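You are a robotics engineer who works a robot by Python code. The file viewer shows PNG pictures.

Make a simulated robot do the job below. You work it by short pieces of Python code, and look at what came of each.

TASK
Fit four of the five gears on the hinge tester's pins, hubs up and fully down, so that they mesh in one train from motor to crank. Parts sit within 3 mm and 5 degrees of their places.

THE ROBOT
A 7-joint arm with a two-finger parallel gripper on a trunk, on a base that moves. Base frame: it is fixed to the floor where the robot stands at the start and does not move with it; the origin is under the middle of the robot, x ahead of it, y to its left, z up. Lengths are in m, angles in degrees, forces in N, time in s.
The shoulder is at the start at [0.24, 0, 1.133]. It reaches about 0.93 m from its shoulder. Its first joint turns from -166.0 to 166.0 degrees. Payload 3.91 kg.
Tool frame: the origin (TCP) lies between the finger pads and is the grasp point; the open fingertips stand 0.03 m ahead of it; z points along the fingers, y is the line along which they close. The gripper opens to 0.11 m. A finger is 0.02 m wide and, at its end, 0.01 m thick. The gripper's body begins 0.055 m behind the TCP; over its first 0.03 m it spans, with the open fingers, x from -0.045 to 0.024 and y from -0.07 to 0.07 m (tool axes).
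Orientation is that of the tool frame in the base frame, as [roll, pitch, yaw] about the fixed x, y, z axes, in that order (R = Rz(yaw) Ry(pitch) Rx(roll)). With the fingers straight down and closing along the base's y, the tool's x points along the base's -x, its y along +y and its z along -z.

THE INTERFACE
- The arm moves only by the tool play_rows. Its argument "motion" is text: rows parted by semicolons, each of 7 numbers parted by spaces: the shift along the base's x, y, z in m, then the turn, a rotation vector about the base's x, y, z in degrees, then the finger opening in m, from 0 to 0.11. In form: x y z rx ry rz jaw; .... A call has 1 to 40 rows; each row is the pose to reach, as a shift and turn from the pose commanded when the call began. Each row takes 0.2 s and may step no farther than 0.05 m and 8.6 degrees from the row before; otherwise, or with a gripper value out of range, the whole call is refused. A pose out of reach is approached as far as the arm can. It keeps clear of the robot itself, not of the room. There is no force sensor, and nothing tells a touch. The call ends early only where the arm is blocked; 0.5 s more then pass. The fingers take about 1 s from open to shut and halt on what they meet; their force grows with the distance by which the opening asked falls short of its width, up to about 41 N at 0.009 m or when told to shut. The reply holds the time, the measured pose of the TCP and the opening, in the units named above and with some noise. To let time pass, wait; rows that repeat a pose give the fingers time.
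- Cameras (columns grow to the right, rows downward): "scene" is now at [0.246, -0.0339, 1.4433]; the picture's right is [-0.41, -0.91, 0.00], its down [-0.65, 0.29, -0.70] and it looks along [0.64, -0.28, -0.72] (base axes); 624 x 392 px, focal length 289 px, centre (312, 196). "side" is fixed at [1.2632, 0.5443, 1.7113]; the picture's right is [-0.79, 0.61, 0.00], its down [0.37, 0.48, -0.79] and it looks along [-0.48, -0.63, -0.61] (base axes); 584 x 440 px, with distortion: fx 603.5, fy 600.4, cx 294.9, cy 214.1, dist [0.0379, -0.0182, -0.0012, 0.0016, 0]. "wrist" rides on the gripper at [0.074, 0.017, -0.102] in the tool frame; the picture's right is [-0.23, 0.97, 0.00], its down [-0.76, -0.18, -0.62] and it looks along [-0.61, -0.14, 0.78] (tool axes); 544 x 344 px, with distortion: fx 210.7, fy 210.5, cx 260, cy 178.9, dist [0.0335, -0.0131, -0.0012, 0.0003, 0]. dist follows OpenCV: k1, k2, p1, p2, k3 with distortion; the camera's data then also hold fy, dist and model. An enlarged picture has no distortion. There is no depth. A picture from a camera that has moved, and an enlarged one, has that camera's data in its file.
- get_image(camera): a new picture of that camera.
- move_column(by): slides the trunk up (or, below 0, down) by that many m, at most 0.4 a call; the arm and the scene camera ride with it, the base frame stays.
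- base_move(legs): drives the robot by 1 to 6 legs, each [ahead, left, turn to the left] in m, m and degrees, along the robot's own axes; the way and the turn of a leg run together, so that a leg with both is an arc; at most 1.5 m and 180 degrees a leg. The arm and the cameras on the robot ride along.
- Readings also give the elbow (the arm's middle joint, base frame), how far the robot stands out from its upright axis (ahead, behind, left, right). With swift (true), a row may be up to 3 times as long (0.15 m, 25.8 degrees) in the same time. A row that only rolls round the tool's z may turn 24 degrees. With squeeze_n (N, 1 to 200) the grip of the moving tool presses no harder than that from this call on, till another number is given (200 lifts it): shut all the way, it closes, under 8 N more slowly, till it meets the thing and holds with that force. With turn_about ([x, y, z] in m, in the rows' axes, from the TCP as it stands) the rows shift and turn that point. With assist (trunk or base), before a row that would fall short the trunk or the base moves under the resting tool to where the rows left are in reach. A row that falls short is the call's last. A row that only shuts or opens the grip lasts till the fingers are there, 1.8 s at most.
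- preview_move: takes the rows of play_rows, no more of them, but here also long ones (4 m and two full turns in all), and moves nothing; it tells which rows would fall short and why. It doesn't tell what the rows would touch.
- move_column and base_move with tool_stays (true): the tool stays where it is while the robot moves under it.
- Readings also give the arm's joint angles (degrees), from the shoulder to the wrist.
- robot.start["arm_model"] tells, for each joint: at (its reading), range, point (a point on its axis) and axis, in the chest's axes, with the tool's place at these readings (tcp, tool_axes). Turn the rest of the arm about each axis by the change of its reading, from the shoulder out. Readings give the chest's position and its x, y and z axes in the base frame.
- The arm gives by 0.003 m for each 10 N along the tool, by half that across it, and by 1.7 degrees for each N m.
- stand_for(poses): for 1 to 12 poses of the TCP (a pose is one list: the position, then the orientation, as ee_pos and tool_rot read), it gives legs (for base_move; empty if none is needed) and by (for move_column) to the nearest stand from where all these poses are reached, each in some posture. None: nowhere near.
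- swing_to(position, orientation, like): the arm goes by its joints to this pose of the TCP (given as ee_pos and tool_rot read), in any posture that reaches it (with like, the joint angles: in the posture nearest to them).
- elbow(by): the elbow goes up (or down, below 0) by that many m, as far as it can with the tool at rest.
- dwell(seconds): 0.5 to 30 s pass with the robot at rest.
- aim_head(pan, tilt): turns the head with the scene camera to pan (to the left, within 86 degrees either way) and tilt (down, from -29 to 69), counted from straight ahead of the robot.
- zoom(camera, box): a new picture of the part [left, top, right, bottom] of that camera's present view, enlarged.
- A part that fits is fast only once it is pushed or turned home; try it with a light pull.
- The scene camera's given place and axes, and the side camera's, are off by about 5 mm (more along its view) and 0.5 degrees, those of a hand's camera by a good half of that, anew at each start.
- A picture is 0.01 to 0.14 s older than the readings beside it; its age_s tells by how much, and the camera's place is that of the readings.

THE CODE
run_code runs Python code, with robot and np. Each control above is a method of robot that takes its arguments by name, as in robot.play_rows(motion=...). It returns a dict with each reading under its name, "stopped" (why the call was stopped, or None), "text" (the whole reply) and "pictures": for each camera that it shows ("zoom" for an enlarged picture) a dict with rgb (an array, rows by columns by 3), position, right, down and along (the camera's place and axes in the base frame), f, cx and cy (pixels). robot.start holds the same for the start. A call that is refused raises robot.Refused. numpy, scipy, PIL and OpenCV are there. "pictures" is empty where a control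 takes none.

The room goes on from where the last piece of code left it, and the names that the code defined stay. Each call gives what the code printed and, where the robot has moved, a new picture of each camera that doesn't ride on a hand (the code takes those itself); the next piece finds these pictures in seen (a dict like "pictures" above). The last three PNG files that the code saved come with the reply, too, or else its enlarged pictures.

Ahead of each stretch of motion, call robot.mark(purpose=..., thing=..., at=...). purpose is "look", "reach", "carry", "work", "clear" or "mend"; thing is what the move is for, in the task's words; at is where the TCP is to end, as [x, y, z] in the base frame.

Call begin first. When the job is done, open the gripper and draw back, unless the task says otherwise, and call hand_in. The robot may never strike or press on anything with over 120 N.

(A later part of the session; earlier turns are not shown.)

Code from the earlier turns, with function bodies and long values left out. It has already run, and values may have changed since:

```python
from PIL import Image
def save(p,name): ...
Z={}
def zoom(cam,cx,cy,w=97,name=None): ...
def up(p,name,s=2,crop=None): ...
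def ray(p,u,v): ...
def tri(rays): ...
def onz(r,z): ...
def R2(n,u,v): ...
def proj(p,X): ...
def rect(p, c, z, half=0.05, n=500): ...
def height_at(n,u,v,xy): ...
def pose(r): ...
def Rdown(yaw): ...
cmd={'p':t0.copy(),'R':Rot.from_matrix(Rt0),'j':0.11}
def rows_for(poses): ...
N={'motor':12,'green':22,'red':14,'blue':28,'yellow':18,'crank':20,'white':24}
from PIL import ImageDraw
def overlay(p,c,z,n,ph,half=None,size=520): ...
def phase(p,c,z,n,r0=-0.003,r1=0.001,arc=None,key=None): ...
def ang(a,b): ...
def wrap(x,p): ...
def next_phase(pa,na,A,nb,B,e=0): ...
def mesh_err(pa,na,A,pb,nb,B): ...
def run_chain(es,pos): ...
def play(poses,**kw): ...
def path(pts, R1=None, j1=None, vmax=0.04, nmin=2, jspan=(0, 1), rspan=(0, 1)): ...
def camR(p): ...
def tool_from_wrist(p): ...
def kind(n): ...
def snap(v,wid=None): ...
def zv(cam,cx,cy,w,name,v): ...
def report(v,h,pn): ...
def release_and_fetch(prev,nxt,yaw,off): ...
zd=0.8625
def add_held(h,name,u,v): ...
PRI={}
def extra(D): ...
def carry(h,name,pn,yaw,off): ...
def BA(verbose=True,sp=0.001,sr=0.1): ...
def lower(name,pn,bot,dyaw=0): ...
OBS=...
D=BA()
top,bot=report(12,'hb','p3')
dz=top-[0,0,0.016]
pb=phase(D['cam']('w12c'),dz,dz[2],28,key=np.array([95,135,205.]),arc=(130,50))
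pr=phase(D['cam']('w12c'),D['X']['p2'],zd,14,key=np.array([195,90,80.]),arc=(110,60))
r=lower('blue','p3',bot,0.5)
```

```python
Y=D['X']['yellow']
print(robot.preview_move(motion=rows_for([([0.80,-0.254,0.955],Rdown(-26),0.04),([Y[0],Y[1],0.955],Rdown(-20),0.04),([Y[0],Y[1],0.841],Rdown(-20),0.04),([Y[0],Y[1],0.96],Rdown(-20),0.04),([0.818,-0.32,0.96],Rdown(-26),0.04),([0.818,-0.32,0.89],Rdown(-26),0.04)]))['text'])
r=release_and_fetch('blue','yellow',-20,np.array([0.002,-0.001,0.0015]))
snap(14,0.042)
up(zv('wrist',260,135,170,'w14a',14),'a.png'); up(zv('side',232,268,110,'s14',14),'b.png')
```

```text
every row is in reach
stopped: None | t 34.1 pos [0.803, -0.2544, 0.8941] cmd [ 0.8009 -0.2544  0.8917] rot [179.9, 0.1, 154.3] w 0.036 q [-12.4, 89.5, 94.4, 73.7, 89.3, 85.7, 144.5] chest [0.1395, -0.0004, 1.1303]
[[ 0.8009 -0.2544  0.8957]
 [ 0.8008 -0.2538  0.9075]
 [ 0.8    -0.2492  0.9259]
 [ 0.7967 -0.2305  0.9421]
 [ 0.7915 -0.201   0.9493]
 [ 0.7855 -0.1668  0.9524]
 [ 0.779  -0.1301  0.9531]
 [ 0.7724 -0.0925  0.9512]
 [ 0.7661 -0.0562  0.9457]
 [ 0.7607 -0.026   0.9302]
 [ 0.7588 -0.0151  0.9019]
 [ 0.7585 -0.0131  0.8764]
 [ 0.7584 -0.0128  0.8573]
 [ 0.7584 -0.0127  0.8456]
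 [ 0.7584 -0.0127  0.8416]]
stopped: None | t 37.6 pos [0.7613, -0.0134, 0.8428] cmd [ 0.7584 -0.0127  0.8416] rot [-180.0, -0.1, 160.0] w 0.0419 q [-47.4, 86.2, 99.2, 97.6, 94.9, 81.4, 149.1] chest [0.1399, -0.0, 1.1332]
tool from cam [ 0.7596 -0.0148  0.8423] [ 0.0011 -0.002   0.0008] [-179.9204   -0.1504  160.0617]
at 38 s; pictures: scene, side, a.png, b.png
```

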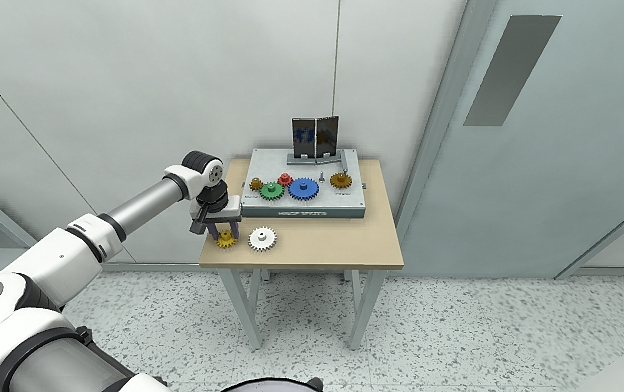

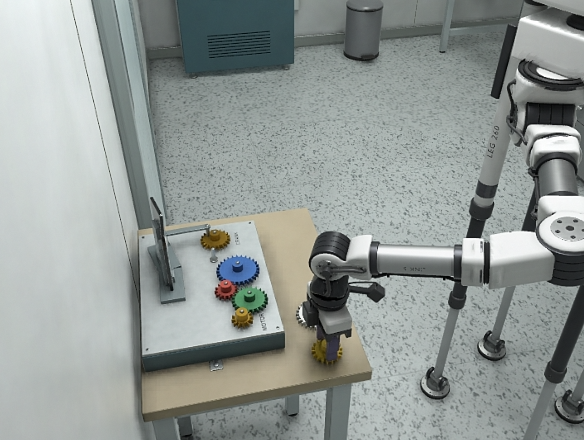

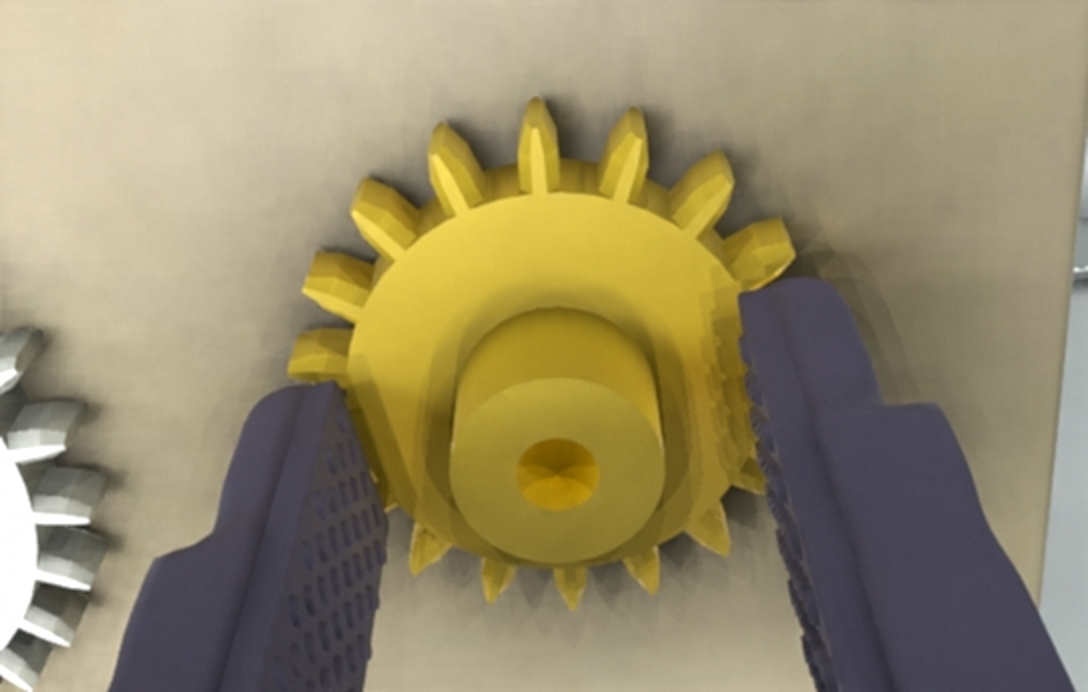

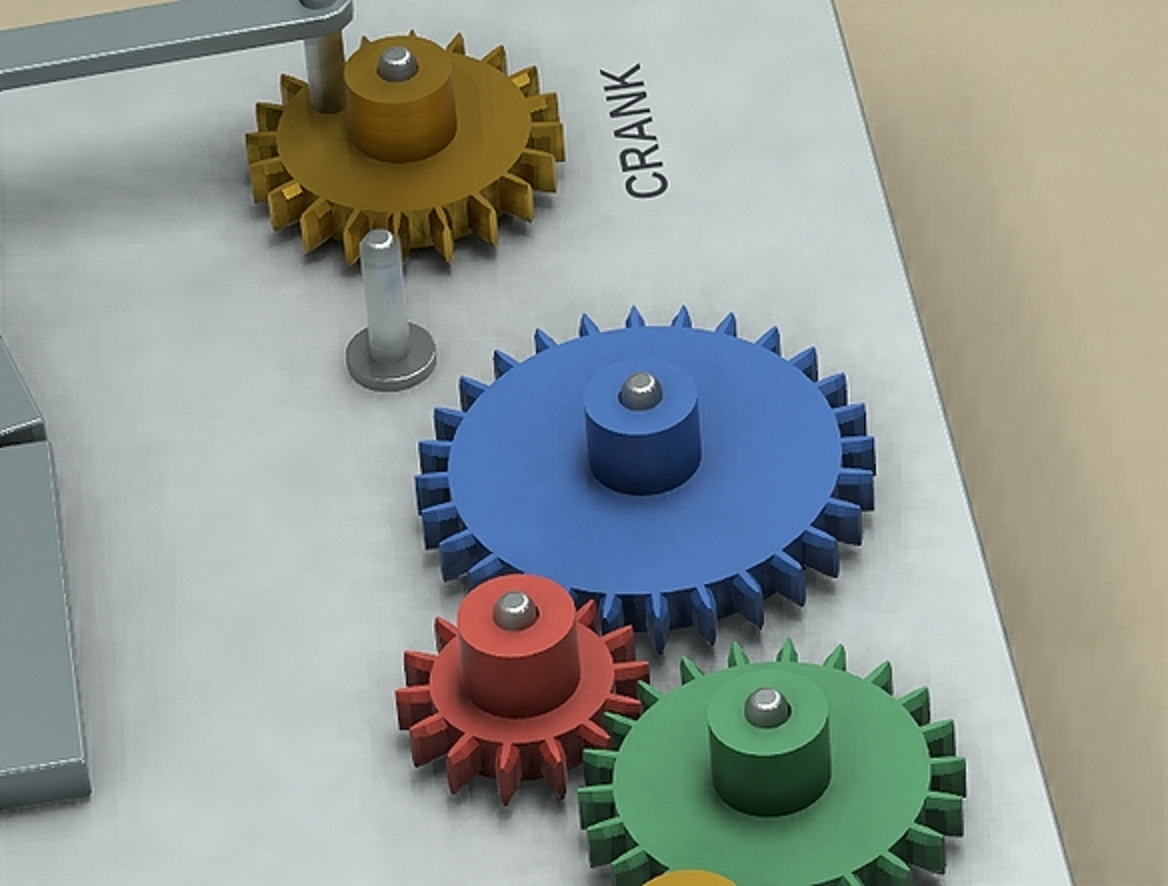

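```python
OBS+=[('yellow','w14a',557,474,1.5),('F-+','w14a',336,381,2),('F++','w14a',739,294,2),('p3','w13a',378,433,1.5),('p2','w13a',821,535,1.5),('hbd','s13',614,386,2.5)]
robot.mark(purpose='reach',thing='yellow gear',at=list(cmd['p']))
r=play([(cmd['p'],cmd['R'],0.0)])
snap(15,r['gripper_width'])
up(zv('wrist',260,135,170,'w15a',15),'a.png')
D=BA(False); t,R=D['tool'](14); print('yellow in tool',R.T@(D['X']['yellow']-t),t-cmd['p'])
cs=D['cam']('s14'); zd=D['X']['w1'][2]+0.0102
pb=phase(cs,D['X']['p3'],zd,28,key=np.array([90,125,185.]),arc=(240,70)); Y=D['X']['yellow']
py=phase(D['cam']('w14a'),Y,Y[2]-0.016,18,key=np.array([215,185,60.]),arc=(150,50))
wy=next_phase(pb,28,D['X']['p3'],18,D['X']['p4']); wy2=next_phase(1.6,20,D['X']['crank'],18,D['X']['p4']); print(pb,py,wy,wy2)
Image.fromarray(np.hstack([overlay(cs,D['X']['p3'],zd,28,pb),overlay(D['cam']('w14a'),Y,Y[2]-0.016,18,py),overlay(cs,D['X']['crank'],zd,20,1.6)])).save('b.png')
```

```text
stopped: None | t 39.4 pos [0.7613, -0.0133, 0.8428] cmd [ 0.7584 -0.0127  0.8416] rot [-180.0, -0.1, 160.0] w 0.021 q [-47.4, 86.2, 99.2, 97.6, 94.9, 81.4, 149.1] chest [0.1399, -0.0, 1.1332]
tool from cam [ 0.7595 -0.0147  0.8423] [ 0.0011 -0.0019  0.0008] [-179.9226   -0.1427  160.068 ]
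cost 46.8 375
yellow in tool [0.0006 0.0005 0.0164] [ 0.0022 -0.0018  0.0012]
8.122983835642152 11.622147127010432 6.25995332466465 4.817492589319045
at 39 s; pictures: scene, side, a.png, b.png
```

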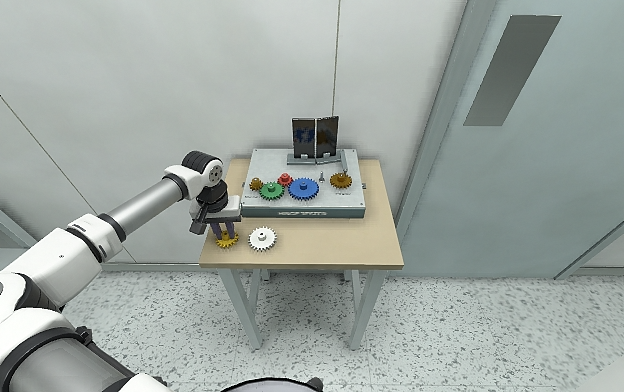

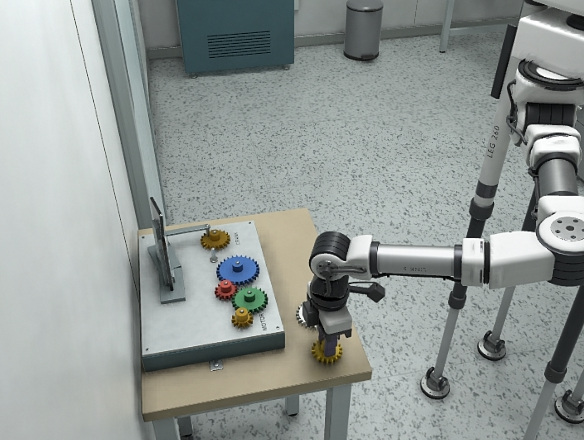

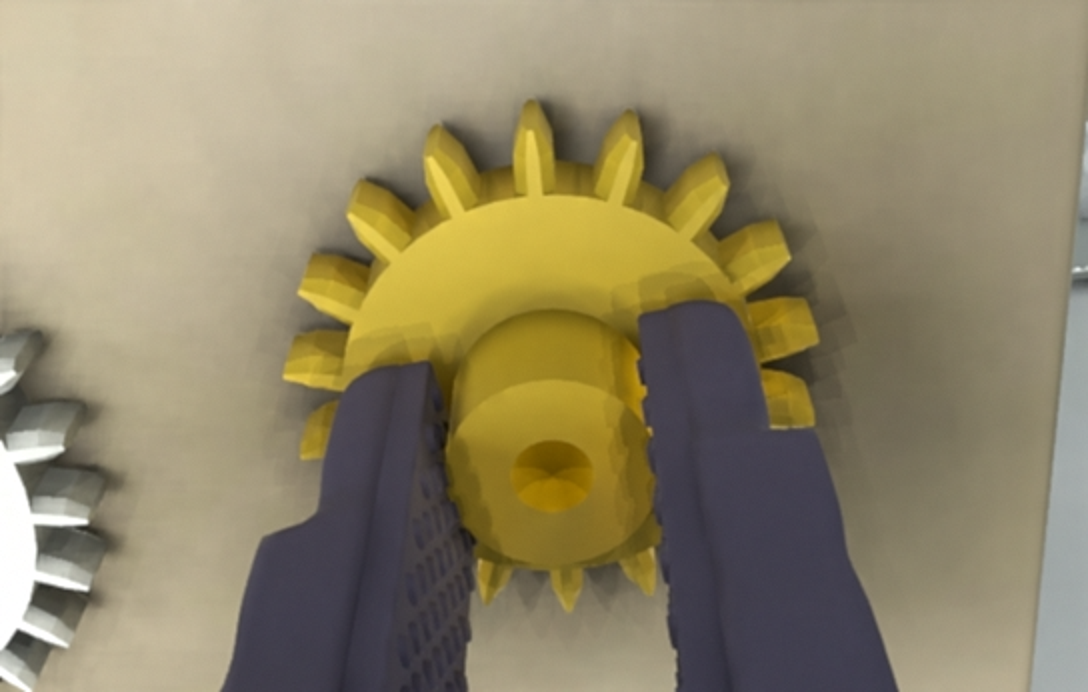

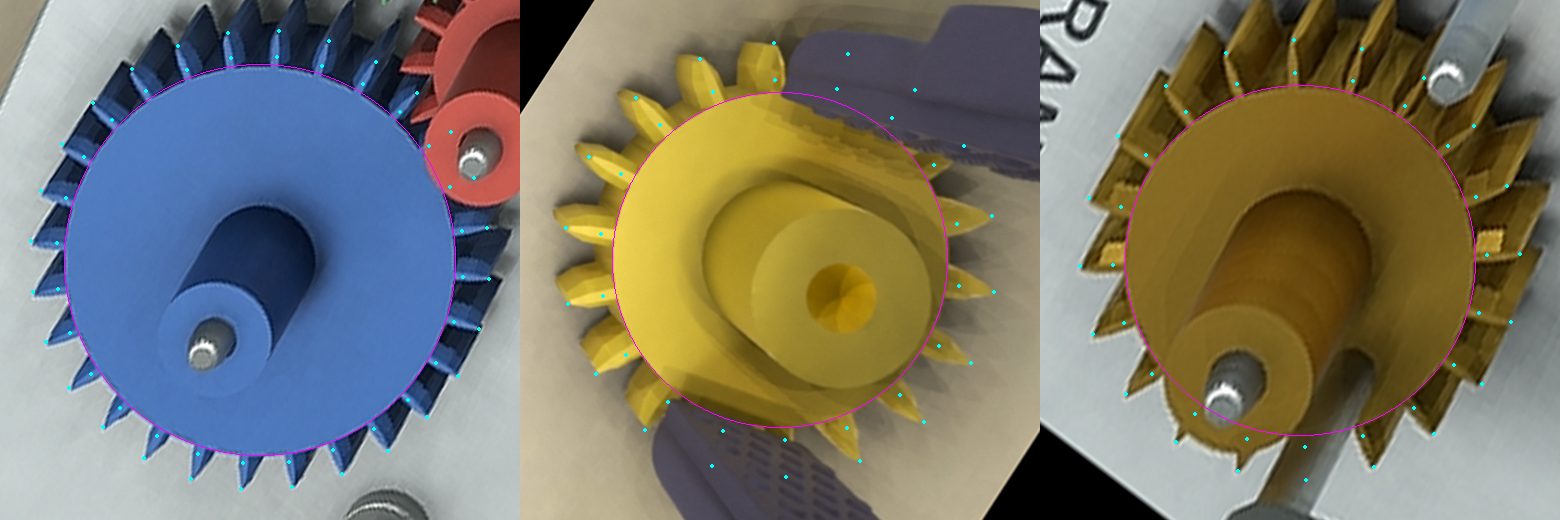

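```python
add_held('hy','w15a',552,476); PRI['hy']=0.0164
OBS+=[('yellow','w15a',552,476,6)]
D=BA(False); print(D['TX']['hy'])
r=carry('hy','yellow','p4',-26.1,np.array([0.0026,-0.0013,0.0016]))
snap(16,r['gripper_width']); up(Z['W16'],'a.png')
up(zv('side',222,252,97,'s16',16),'b.png'); up(zv('scene',312,180,104,'c16',16),'c.png')
```

```text
cost 47.5 383
[ 0.0005 -0.      0.0164]
[[ 0.7584 -0.0127  0.8451]
 [ 0.7584 -0.0128  0.8555]
 [ 0.7585 -0.0133  0.8725]
 [ 0.7589 -0.0152  0.8954]
 [ 0.7603 -0.0223  0.9226]
 [ 0.7645 -0.0442  0.9453]
 [ 0.7709 -0.0775  0.9556]
 [ 0.778  -0.114   0.9605]
 [ 0.7852 -0.1514  0.9629]
 [ 0.7923 -0.1883  0.9638]
 [ 0.799  -0.2232  0.9636]
 [ 0.8052 -0.255   0.9626]
 [ 0.8105 -0.2827  0.9606]
 [ 0.8148 -0.3048  0.9561]
 [ 0.8172 -0.3174  0.9457]
 [ 0.8177 -0.3198  0.9356]
 [ 0.8177 -0.3199  0.932 ]]
stopped: None | t 43.2 pos [0.8192, -0.32, 0.9318] cmd [ 0.8177 -0.3199  0.932 ] rot [-179.8, 0.1, 153.7] w 0.021 q [-0.4, 92.7, 92.9, 58.7, 86.1, 88.9, 148.1] chest [0.1403, 0.0, 1.1272]
tool from cam [ 0.8203 -0.3194  0.9326] [0.0026 0.0005 0.0006] [-179.8407   -0.01    153.7383]
at 43 s; pictures: scene, side, a.png, b.png, c.png
```

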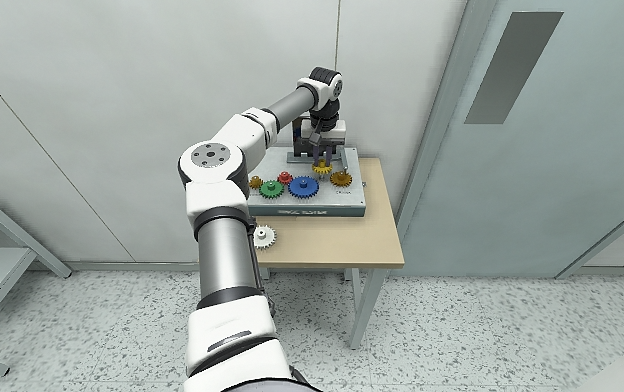

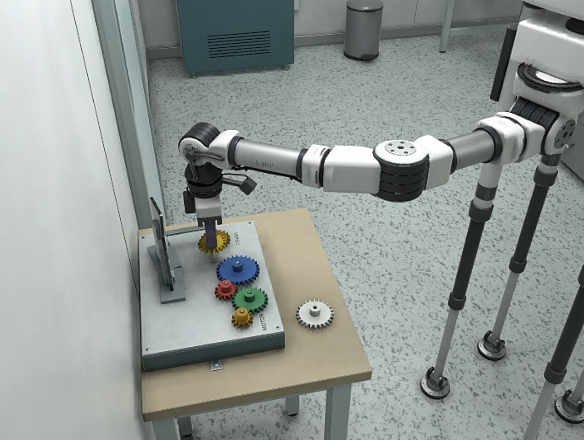

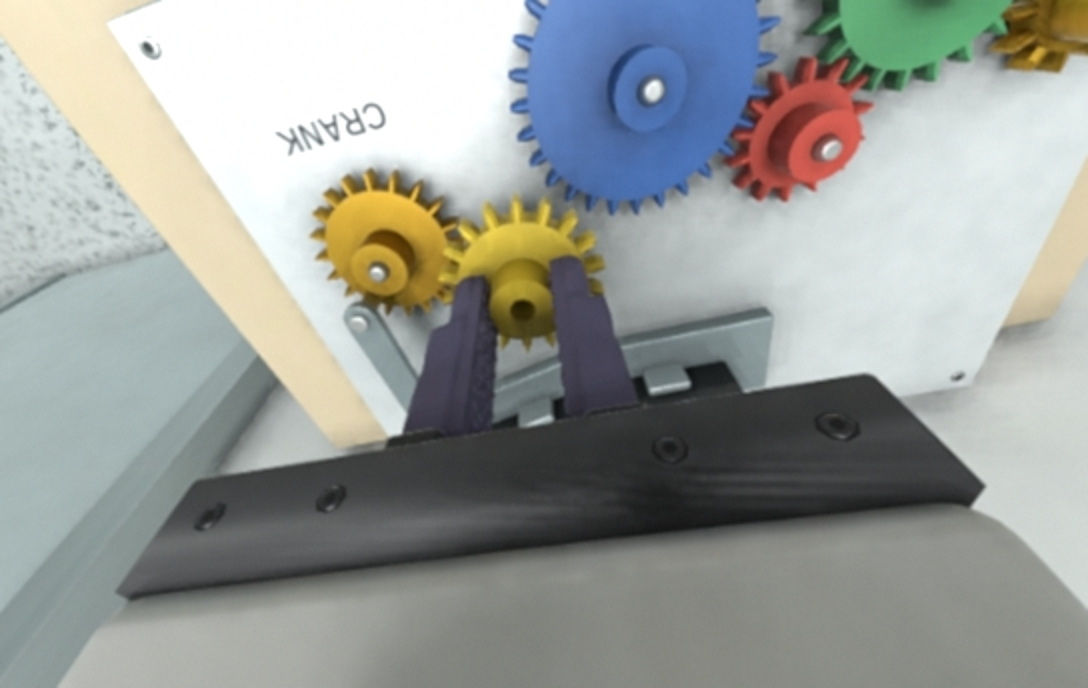

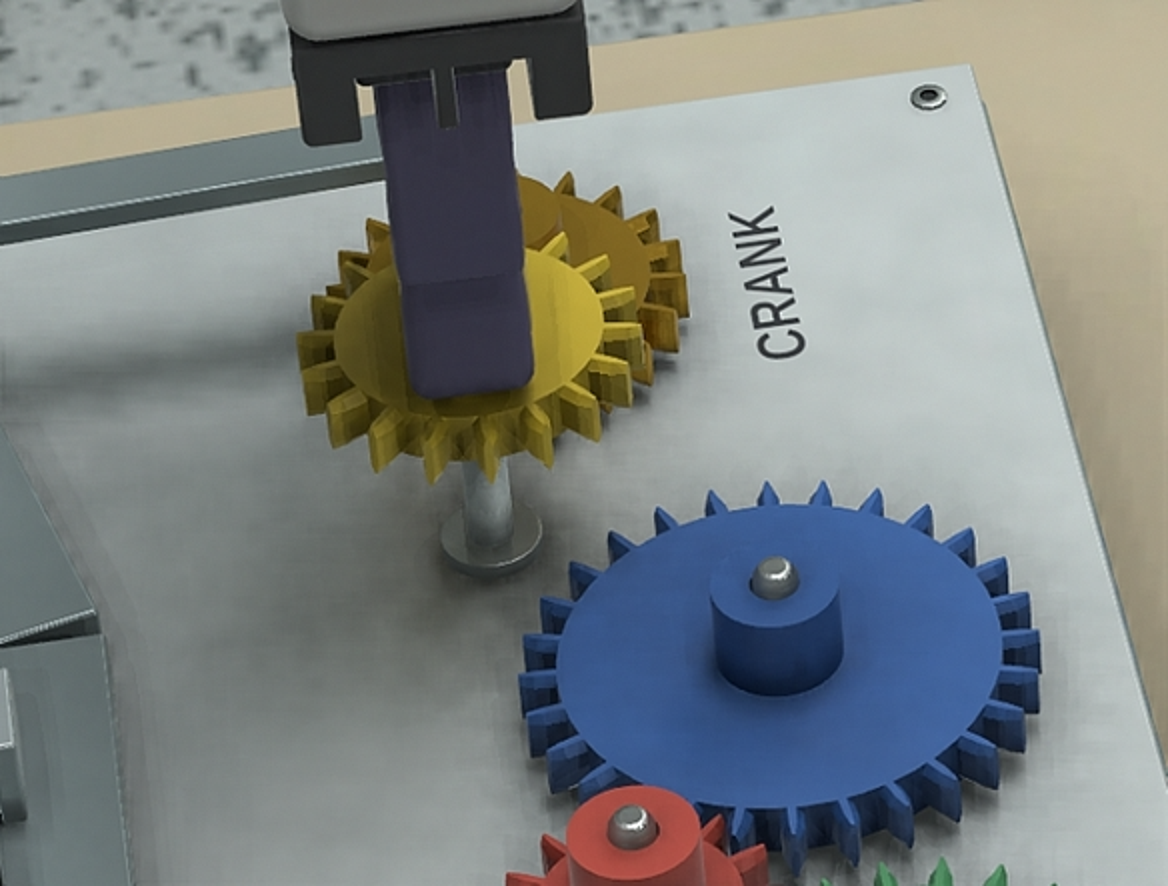

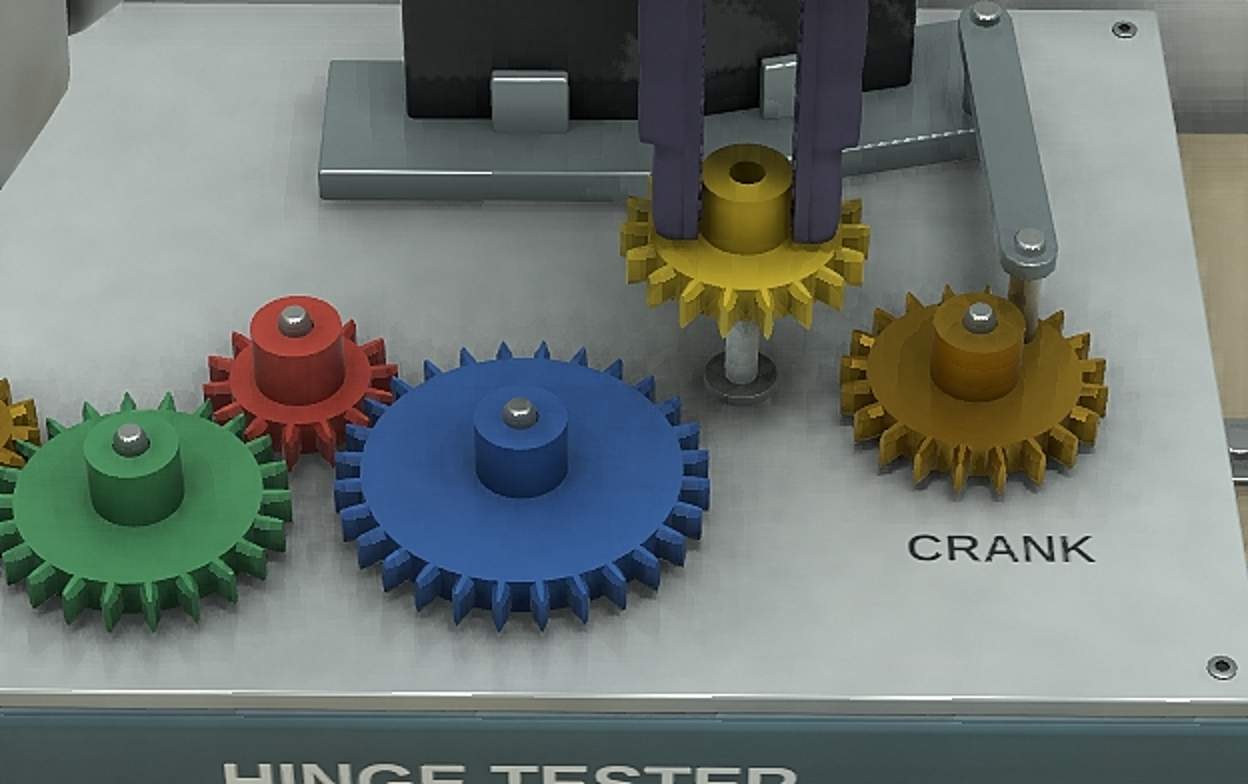

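```python
up(zv('wrist',350,65,190,'w16a',16),'a.png'); up(zv('wrist',228,130,160,'w16b',16),'b.png'); up(zv('wrist',75,30,91,'w16c',16),'c.png')
```

```text
at 43 s; pictures: a.png, b.png, c.png
```

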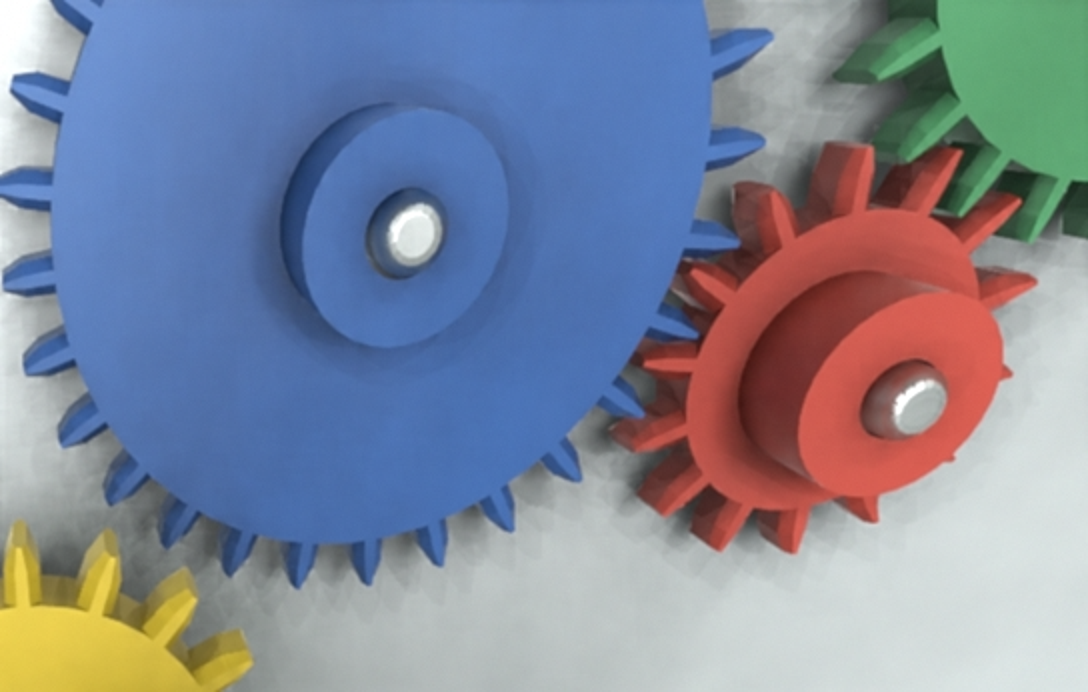

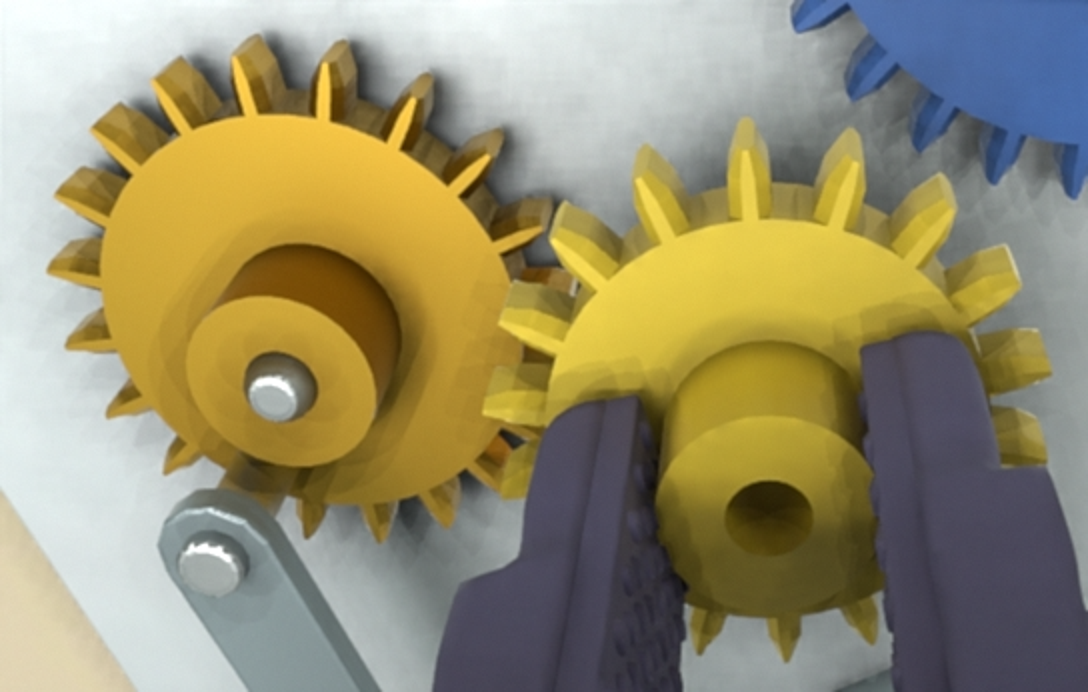

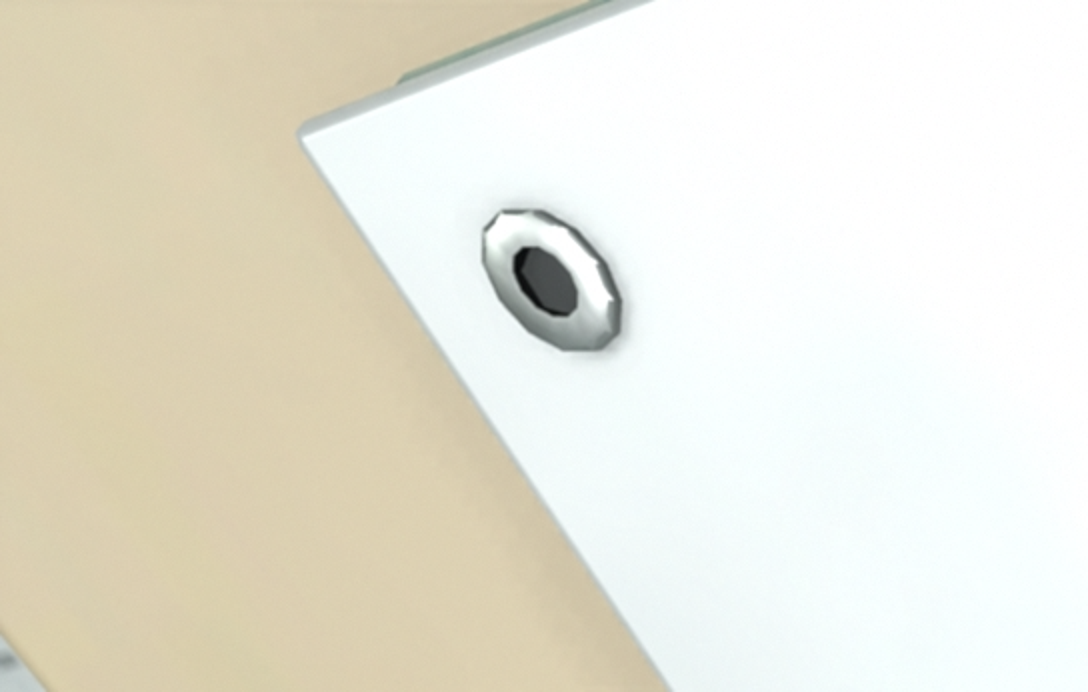

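```python
OBS+=[('p3','w16a',415,235,1.5),('p2','w16a',922,409,1.5),('crank','w16b',272,400,1.5),('hy','w16b',768,518,1.5),('sf','w16c',546,281,4),
('hy','c16',745,172,1.5),('p1','c16',129,432,1.5),('p2','c16',294,313,1.5),('p3','c16',519,404,1.5),('crank','c16',980,310,1.5),('w4','c16',741,374,2),('sf','c16',1222,666,1.5),('sb','c16',1124,29,1.5),('hyd','s16',469,329,2.5)]
D=BA(); top,bot=report(16,'hy','p4'); print('off',D['tool'](16)[0]-cmd['p'])
dz=top-[0,0,0.016]; zd=D['X']['w1'][2]+0.0102
py=phase(D['cam']('w16b'),dz,dz[2],18,key=np.array([230,210,80.]),arc=(150,50))
pb=phase(D['cam']('w16a'),D['X']['p3'],zd,28,key=np.array([80,120,200.]),arc=(-70,60))
pc=phase(D['cam']('w16b'),D['X']['crank'],zd,20,key=np.array([225,170,55.]),arc=(130,60))
print(pb,py,pc,mesh_err(pb,28,D['X']['p3'],py,18,D['X']['p4']),mesh_err(py,18,D['X']['p4'],pc,20,D['X']['crank']))
Image.fromarray(np.hstack([overlay(D['cam']('w16a'),D['X']['p3'],zd,28,pb),overlay(D['cam']('w16b'),dz,dz[2],18,py),overlay(D['cam']('w16b'),D['X']['crank'],zd,20,pc)])).save('b.png')
```

```text
res ('hr', 'c8', 488, 210, 1.5) [0.1 3.2]
cost 58.6 411
motor [ 0.8685 -0.1353  0.8847]
p1 [ 0.8294 -0.1683  0.8847]
p2 [ 0.8526 -0.2173  0.8847]
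p3 [ 0.801  -0.2539  0.8848]
p4 [ 0.8192 -0.3205  0.8848]
crank [ 0.7866 -0.3675  0.8847]
w1 [ 0.8294 -0.1683  0.8546]
blue [ 0.6431 -0.2668  0.8277]
yellow [ 0.7595 -0.014   0.8277]
[np.float64(51.15), np.float64(54.26), np.float64(63.23), np.float64(69.05), np.float64(57.23)]
hg [-0.0002 -0.      0.0157]
hgd [-0.0002  0.      0.0319]
hr [-0.0007  0.      0.0161]
hrd [-0.0006  0.      0.0321]
hb [0.0018 0.     0.0155]
hbd [0.0018 0.0001 0.0315]
hy [ 0.0004 -0.0001  0.0161]
hyd [ 0.0004 -0.0001  0.032 ]
bore top [ 0.8195 -0.3202  0.9179] bottom [ 0.8194 -0.3203  0.8919] pin [ 0.8192 -0.3205  0.8848] err(mm) [0.2739 0.2209 7.1228] tilt [-179.8178   -0.0354  153.7009]
off [ 0.0023 -0.0004  0.0019]
8.579475409520656 4.986287434851544 0.5795336782700158 0.03021151948330303 0.05639885178193582
at 43 s; pictures: b.png
```

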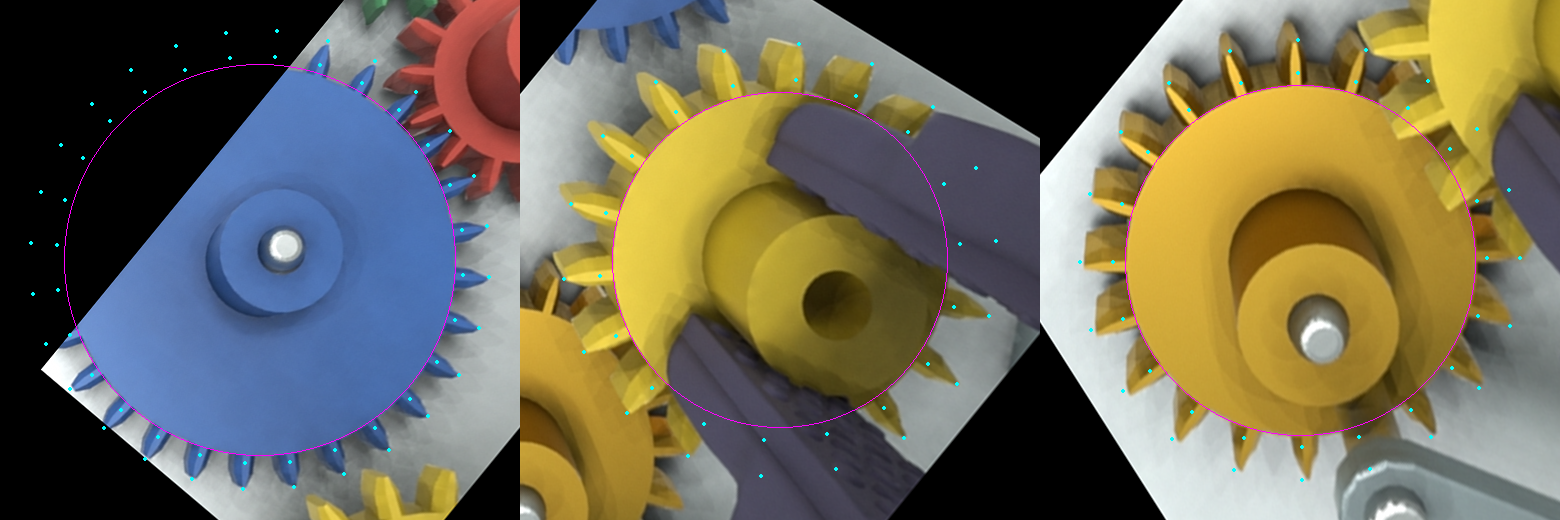

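```python
r=lower('yellow','p4',bot+[0,0,0.0008],0.2)
snap(17,r['gripper_width'])
up(zv('wrist',255,130,230,'w17a',17),'a.png'); up(zv('side',225,258,97,'s17',17),'b.png'); up(zv('scene',312,180,104,'c17',17),'c.png')
```

```text
stopped: None | t 45.4 pos [0.8184, -0.3202, 0.8951] cmd [ 0.8174 -0.3201  0.8929] rot [-179.9, 0.1, 154.3] w 0.021 q [-0.3, 89.9, 94.6, 58.7, 87.7, 86.0, 147.5] chest [0.1402, 0.0001, 1.1272]
tool from cam [ 0.82   -0.3213  0.896 ] [ 0.0026 -0.0011  0.0031] [-179.9307    0.0206  154.2822]
at 45 s; pictures: scene, side, a.png, b.png, c.png
```

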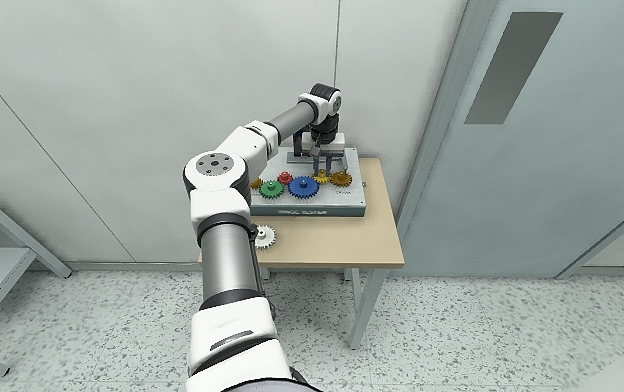

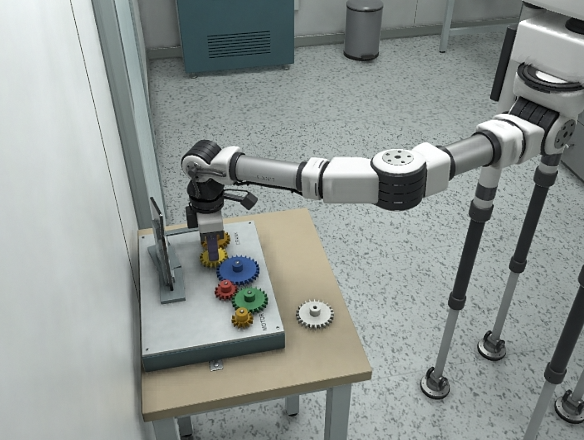

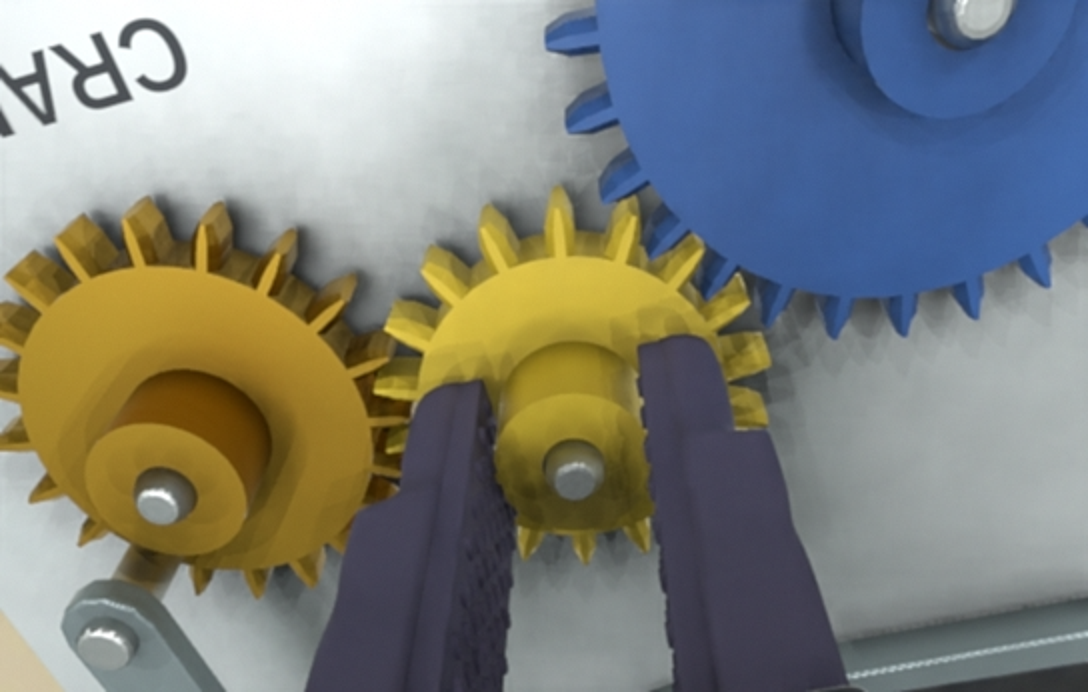

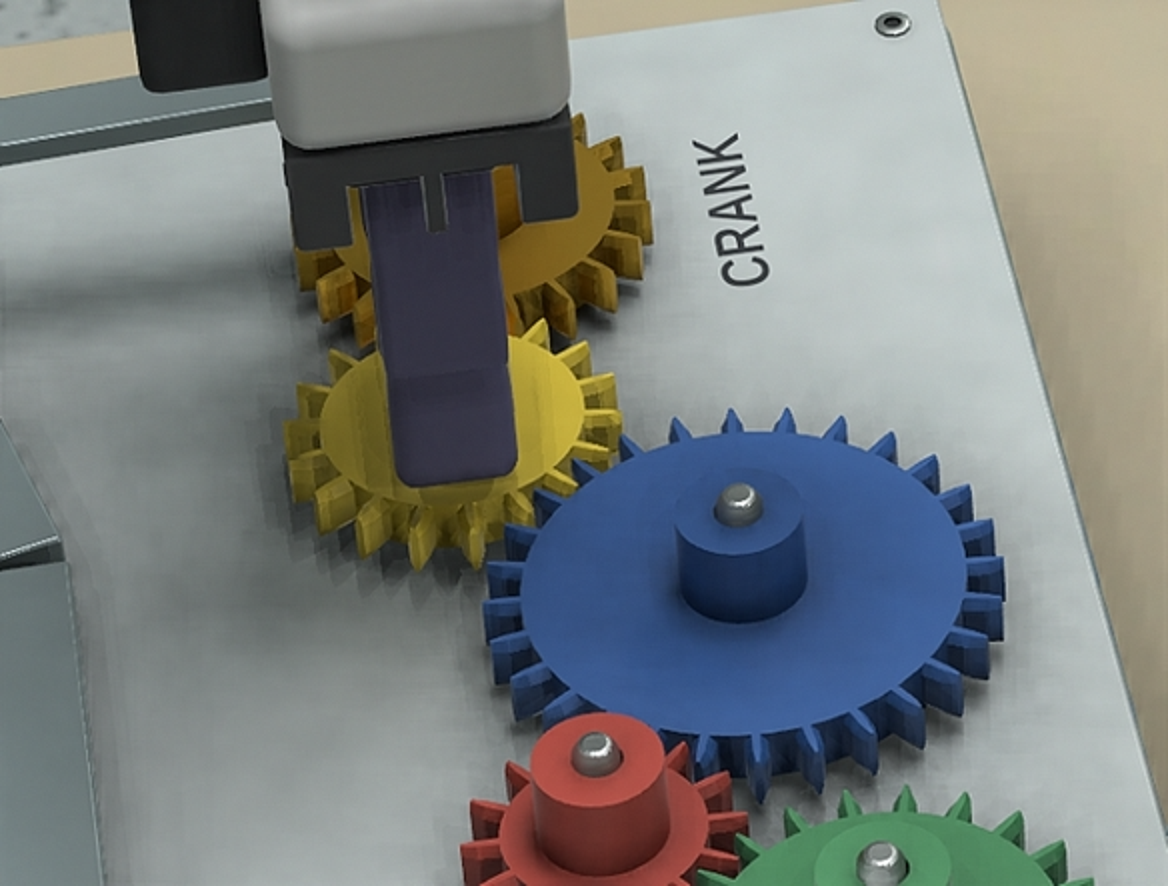

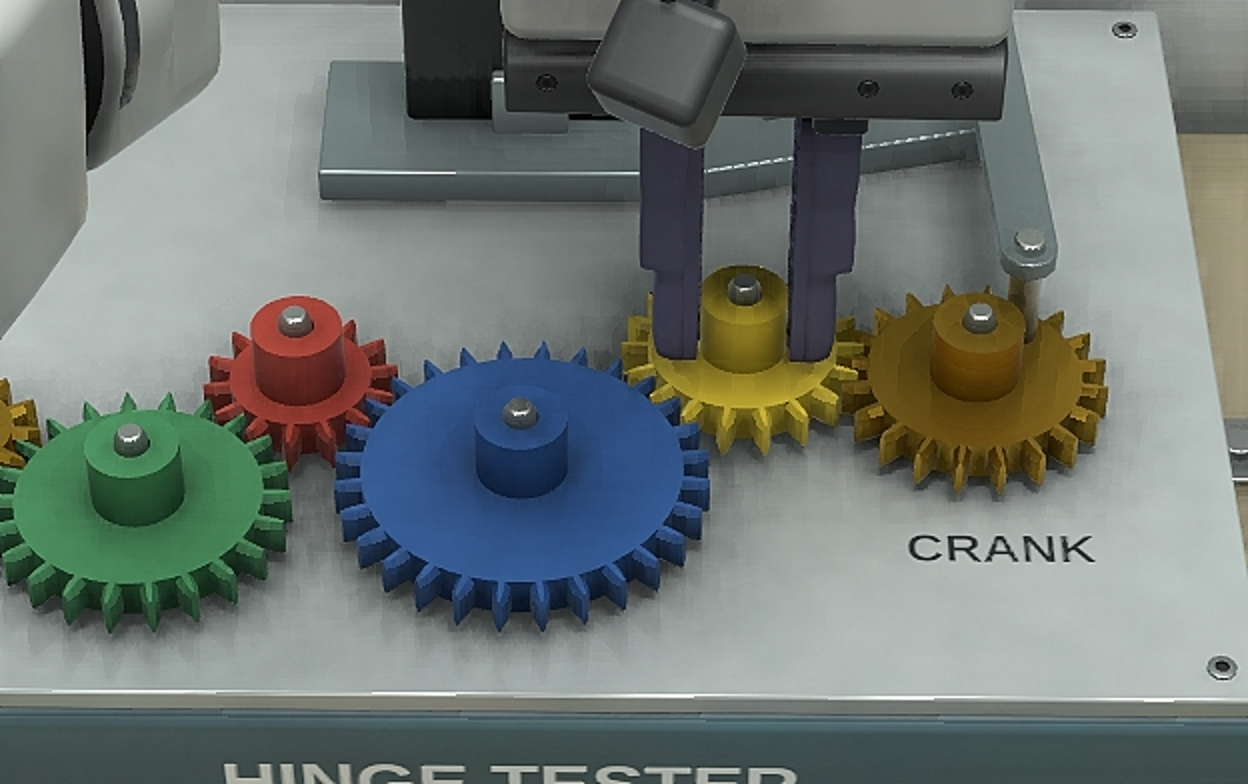

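```python
c=cmd['p'].copy(); end=np.array([0.68,-0.27,1.05])
robot.mark(purpose='clear',thing='yellow gear',at=list(end))
ps=[(c,cmd['R'],0.036)]
play(ps)
r=play(path([[c[0],c[1],0.93],[c[0],c[1],0.975],[0.76,-0.30,1.03],end],j1=0.08,vmax=0.04,jspan=(0.35,1)))
snap(18,r['gripper_width'])
up(zv('side',228,280,150,'s18',18),'a.png'); up(zv('side',222,255,97,'s18b',18),'b.png'); up(Z['W18'],'c.png')
```

```text
stopped: None | t 46.3 pos [0.8194, -0.3207, 0.8944] cmd [ 0.8174 -0.3201  0.8929] rot [-179.9, 0.0, 154.2] w 0.036 q [-0.4, 89.8, 94.6, 58.7, 87.7, 85.9, 147.4] chest [0.1402, 0.0, 1.1272]
stopped: None | t 49.2 pos [0.6814, -0.2716, 1.0512] cmd [ 0.68 -0.27  1.05] rot [-179.8, 0.0, 154.2] w 0.0832 q [-18.1, 103.0, 82.6, 96.2, 76.0, 95.5, 126.2] chest [0.1403, 0.0, 1.1272]
tool from cam [ 0.6817 -0.2729  1.0512] [ 0.0017 -0.0029  0.0012] [-179.65     -0.0379  154.0224]
at 49 s; pictures: scene, side, a.png, b.png, c.png
```

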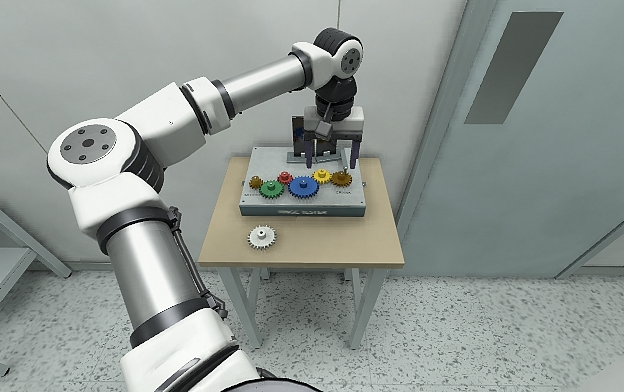

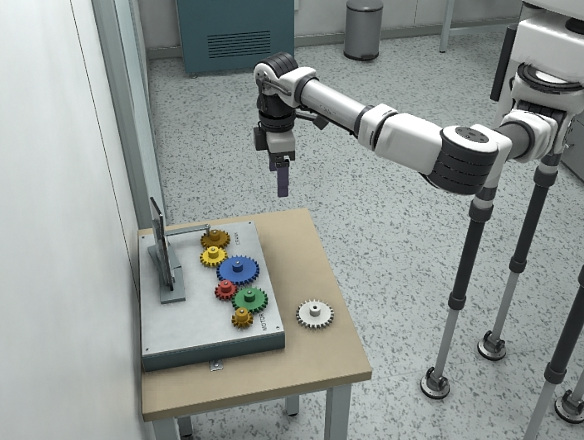

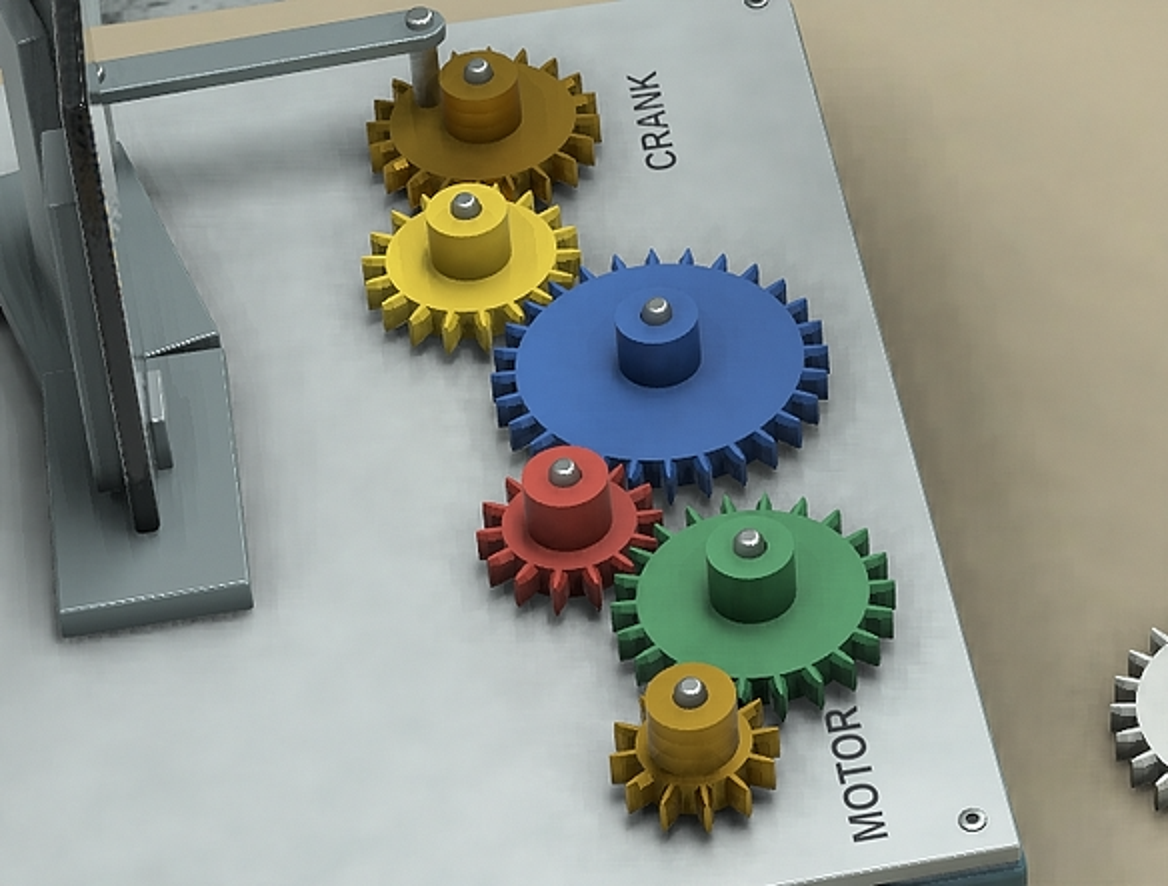

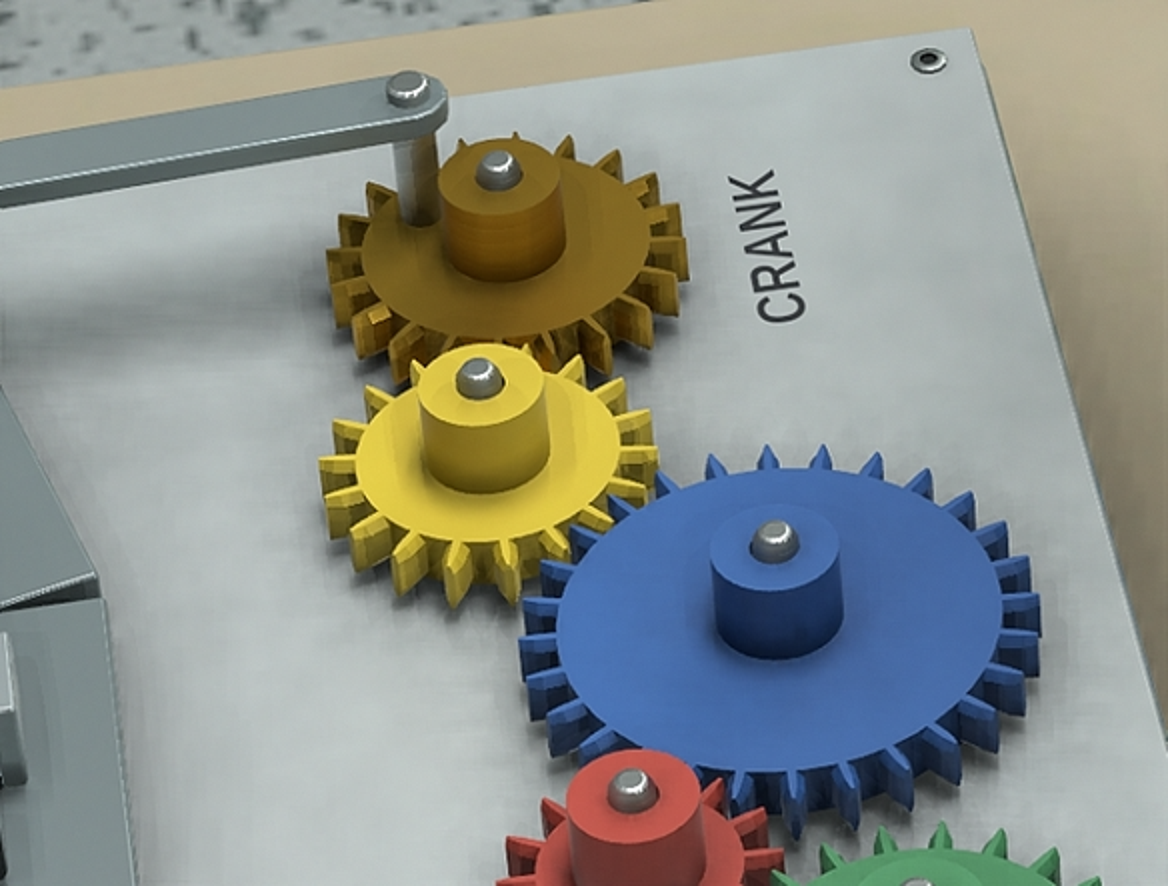

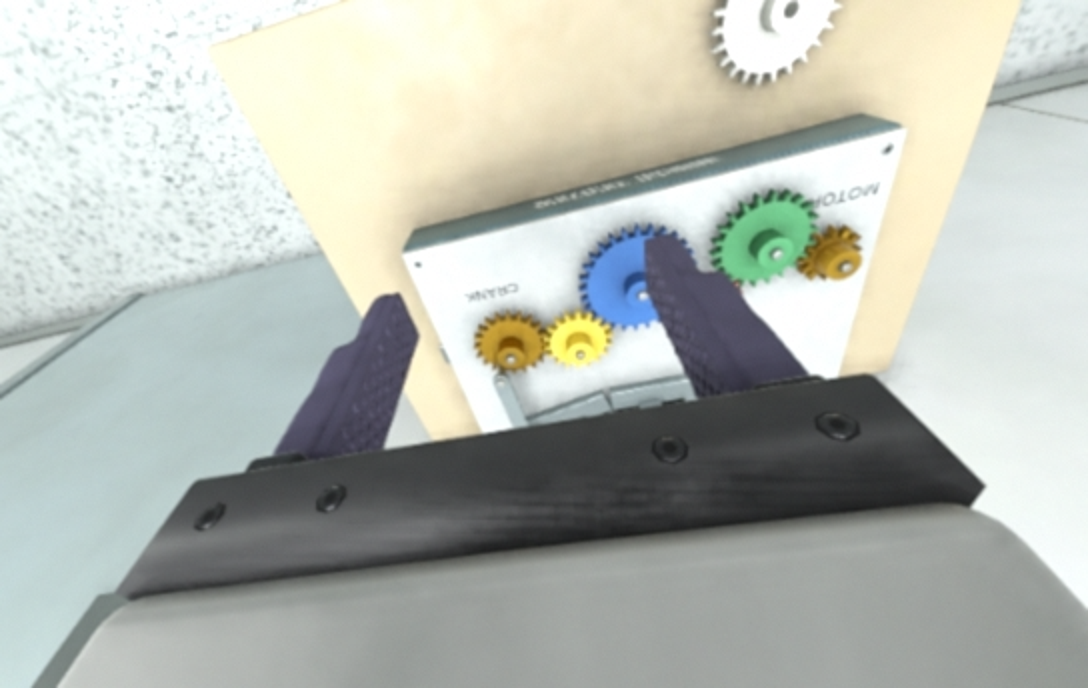

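```python
up(zv('scene',298,183,118,'c18',18),'a.png'); up(zv('wrist',275,168,91,'w18',18),'b.png')
zv('side',240,298,97,'s18c',18)
ims=[]
for g,pn,nm in (('motor','motor','s18c'),('green','p1','s18c'),('red','p2','s18c'),('blue','p3','s18b'),('yellow','p4','s18b'),('crank','crank','s18b')):
    im=Image.fromarray(rect(D['cam'](nm),D['X'][pn],zd,0.05,500)); d=ImageDraw.Draw(im); rr=(N[g]*0.0015-0.00375)*5000
    d.ellipse([250-rr,250-rr,250+rr,250+rr],outline=(255,0,255)); ims.append(np.array(im))
Image.fromarray(np.vstack([np.hstack(ims[:3]),np.hstack(ims[3:])])).save('c.png')
```

```text
at 49 s; pictures: a.png, b.png, c.png
```

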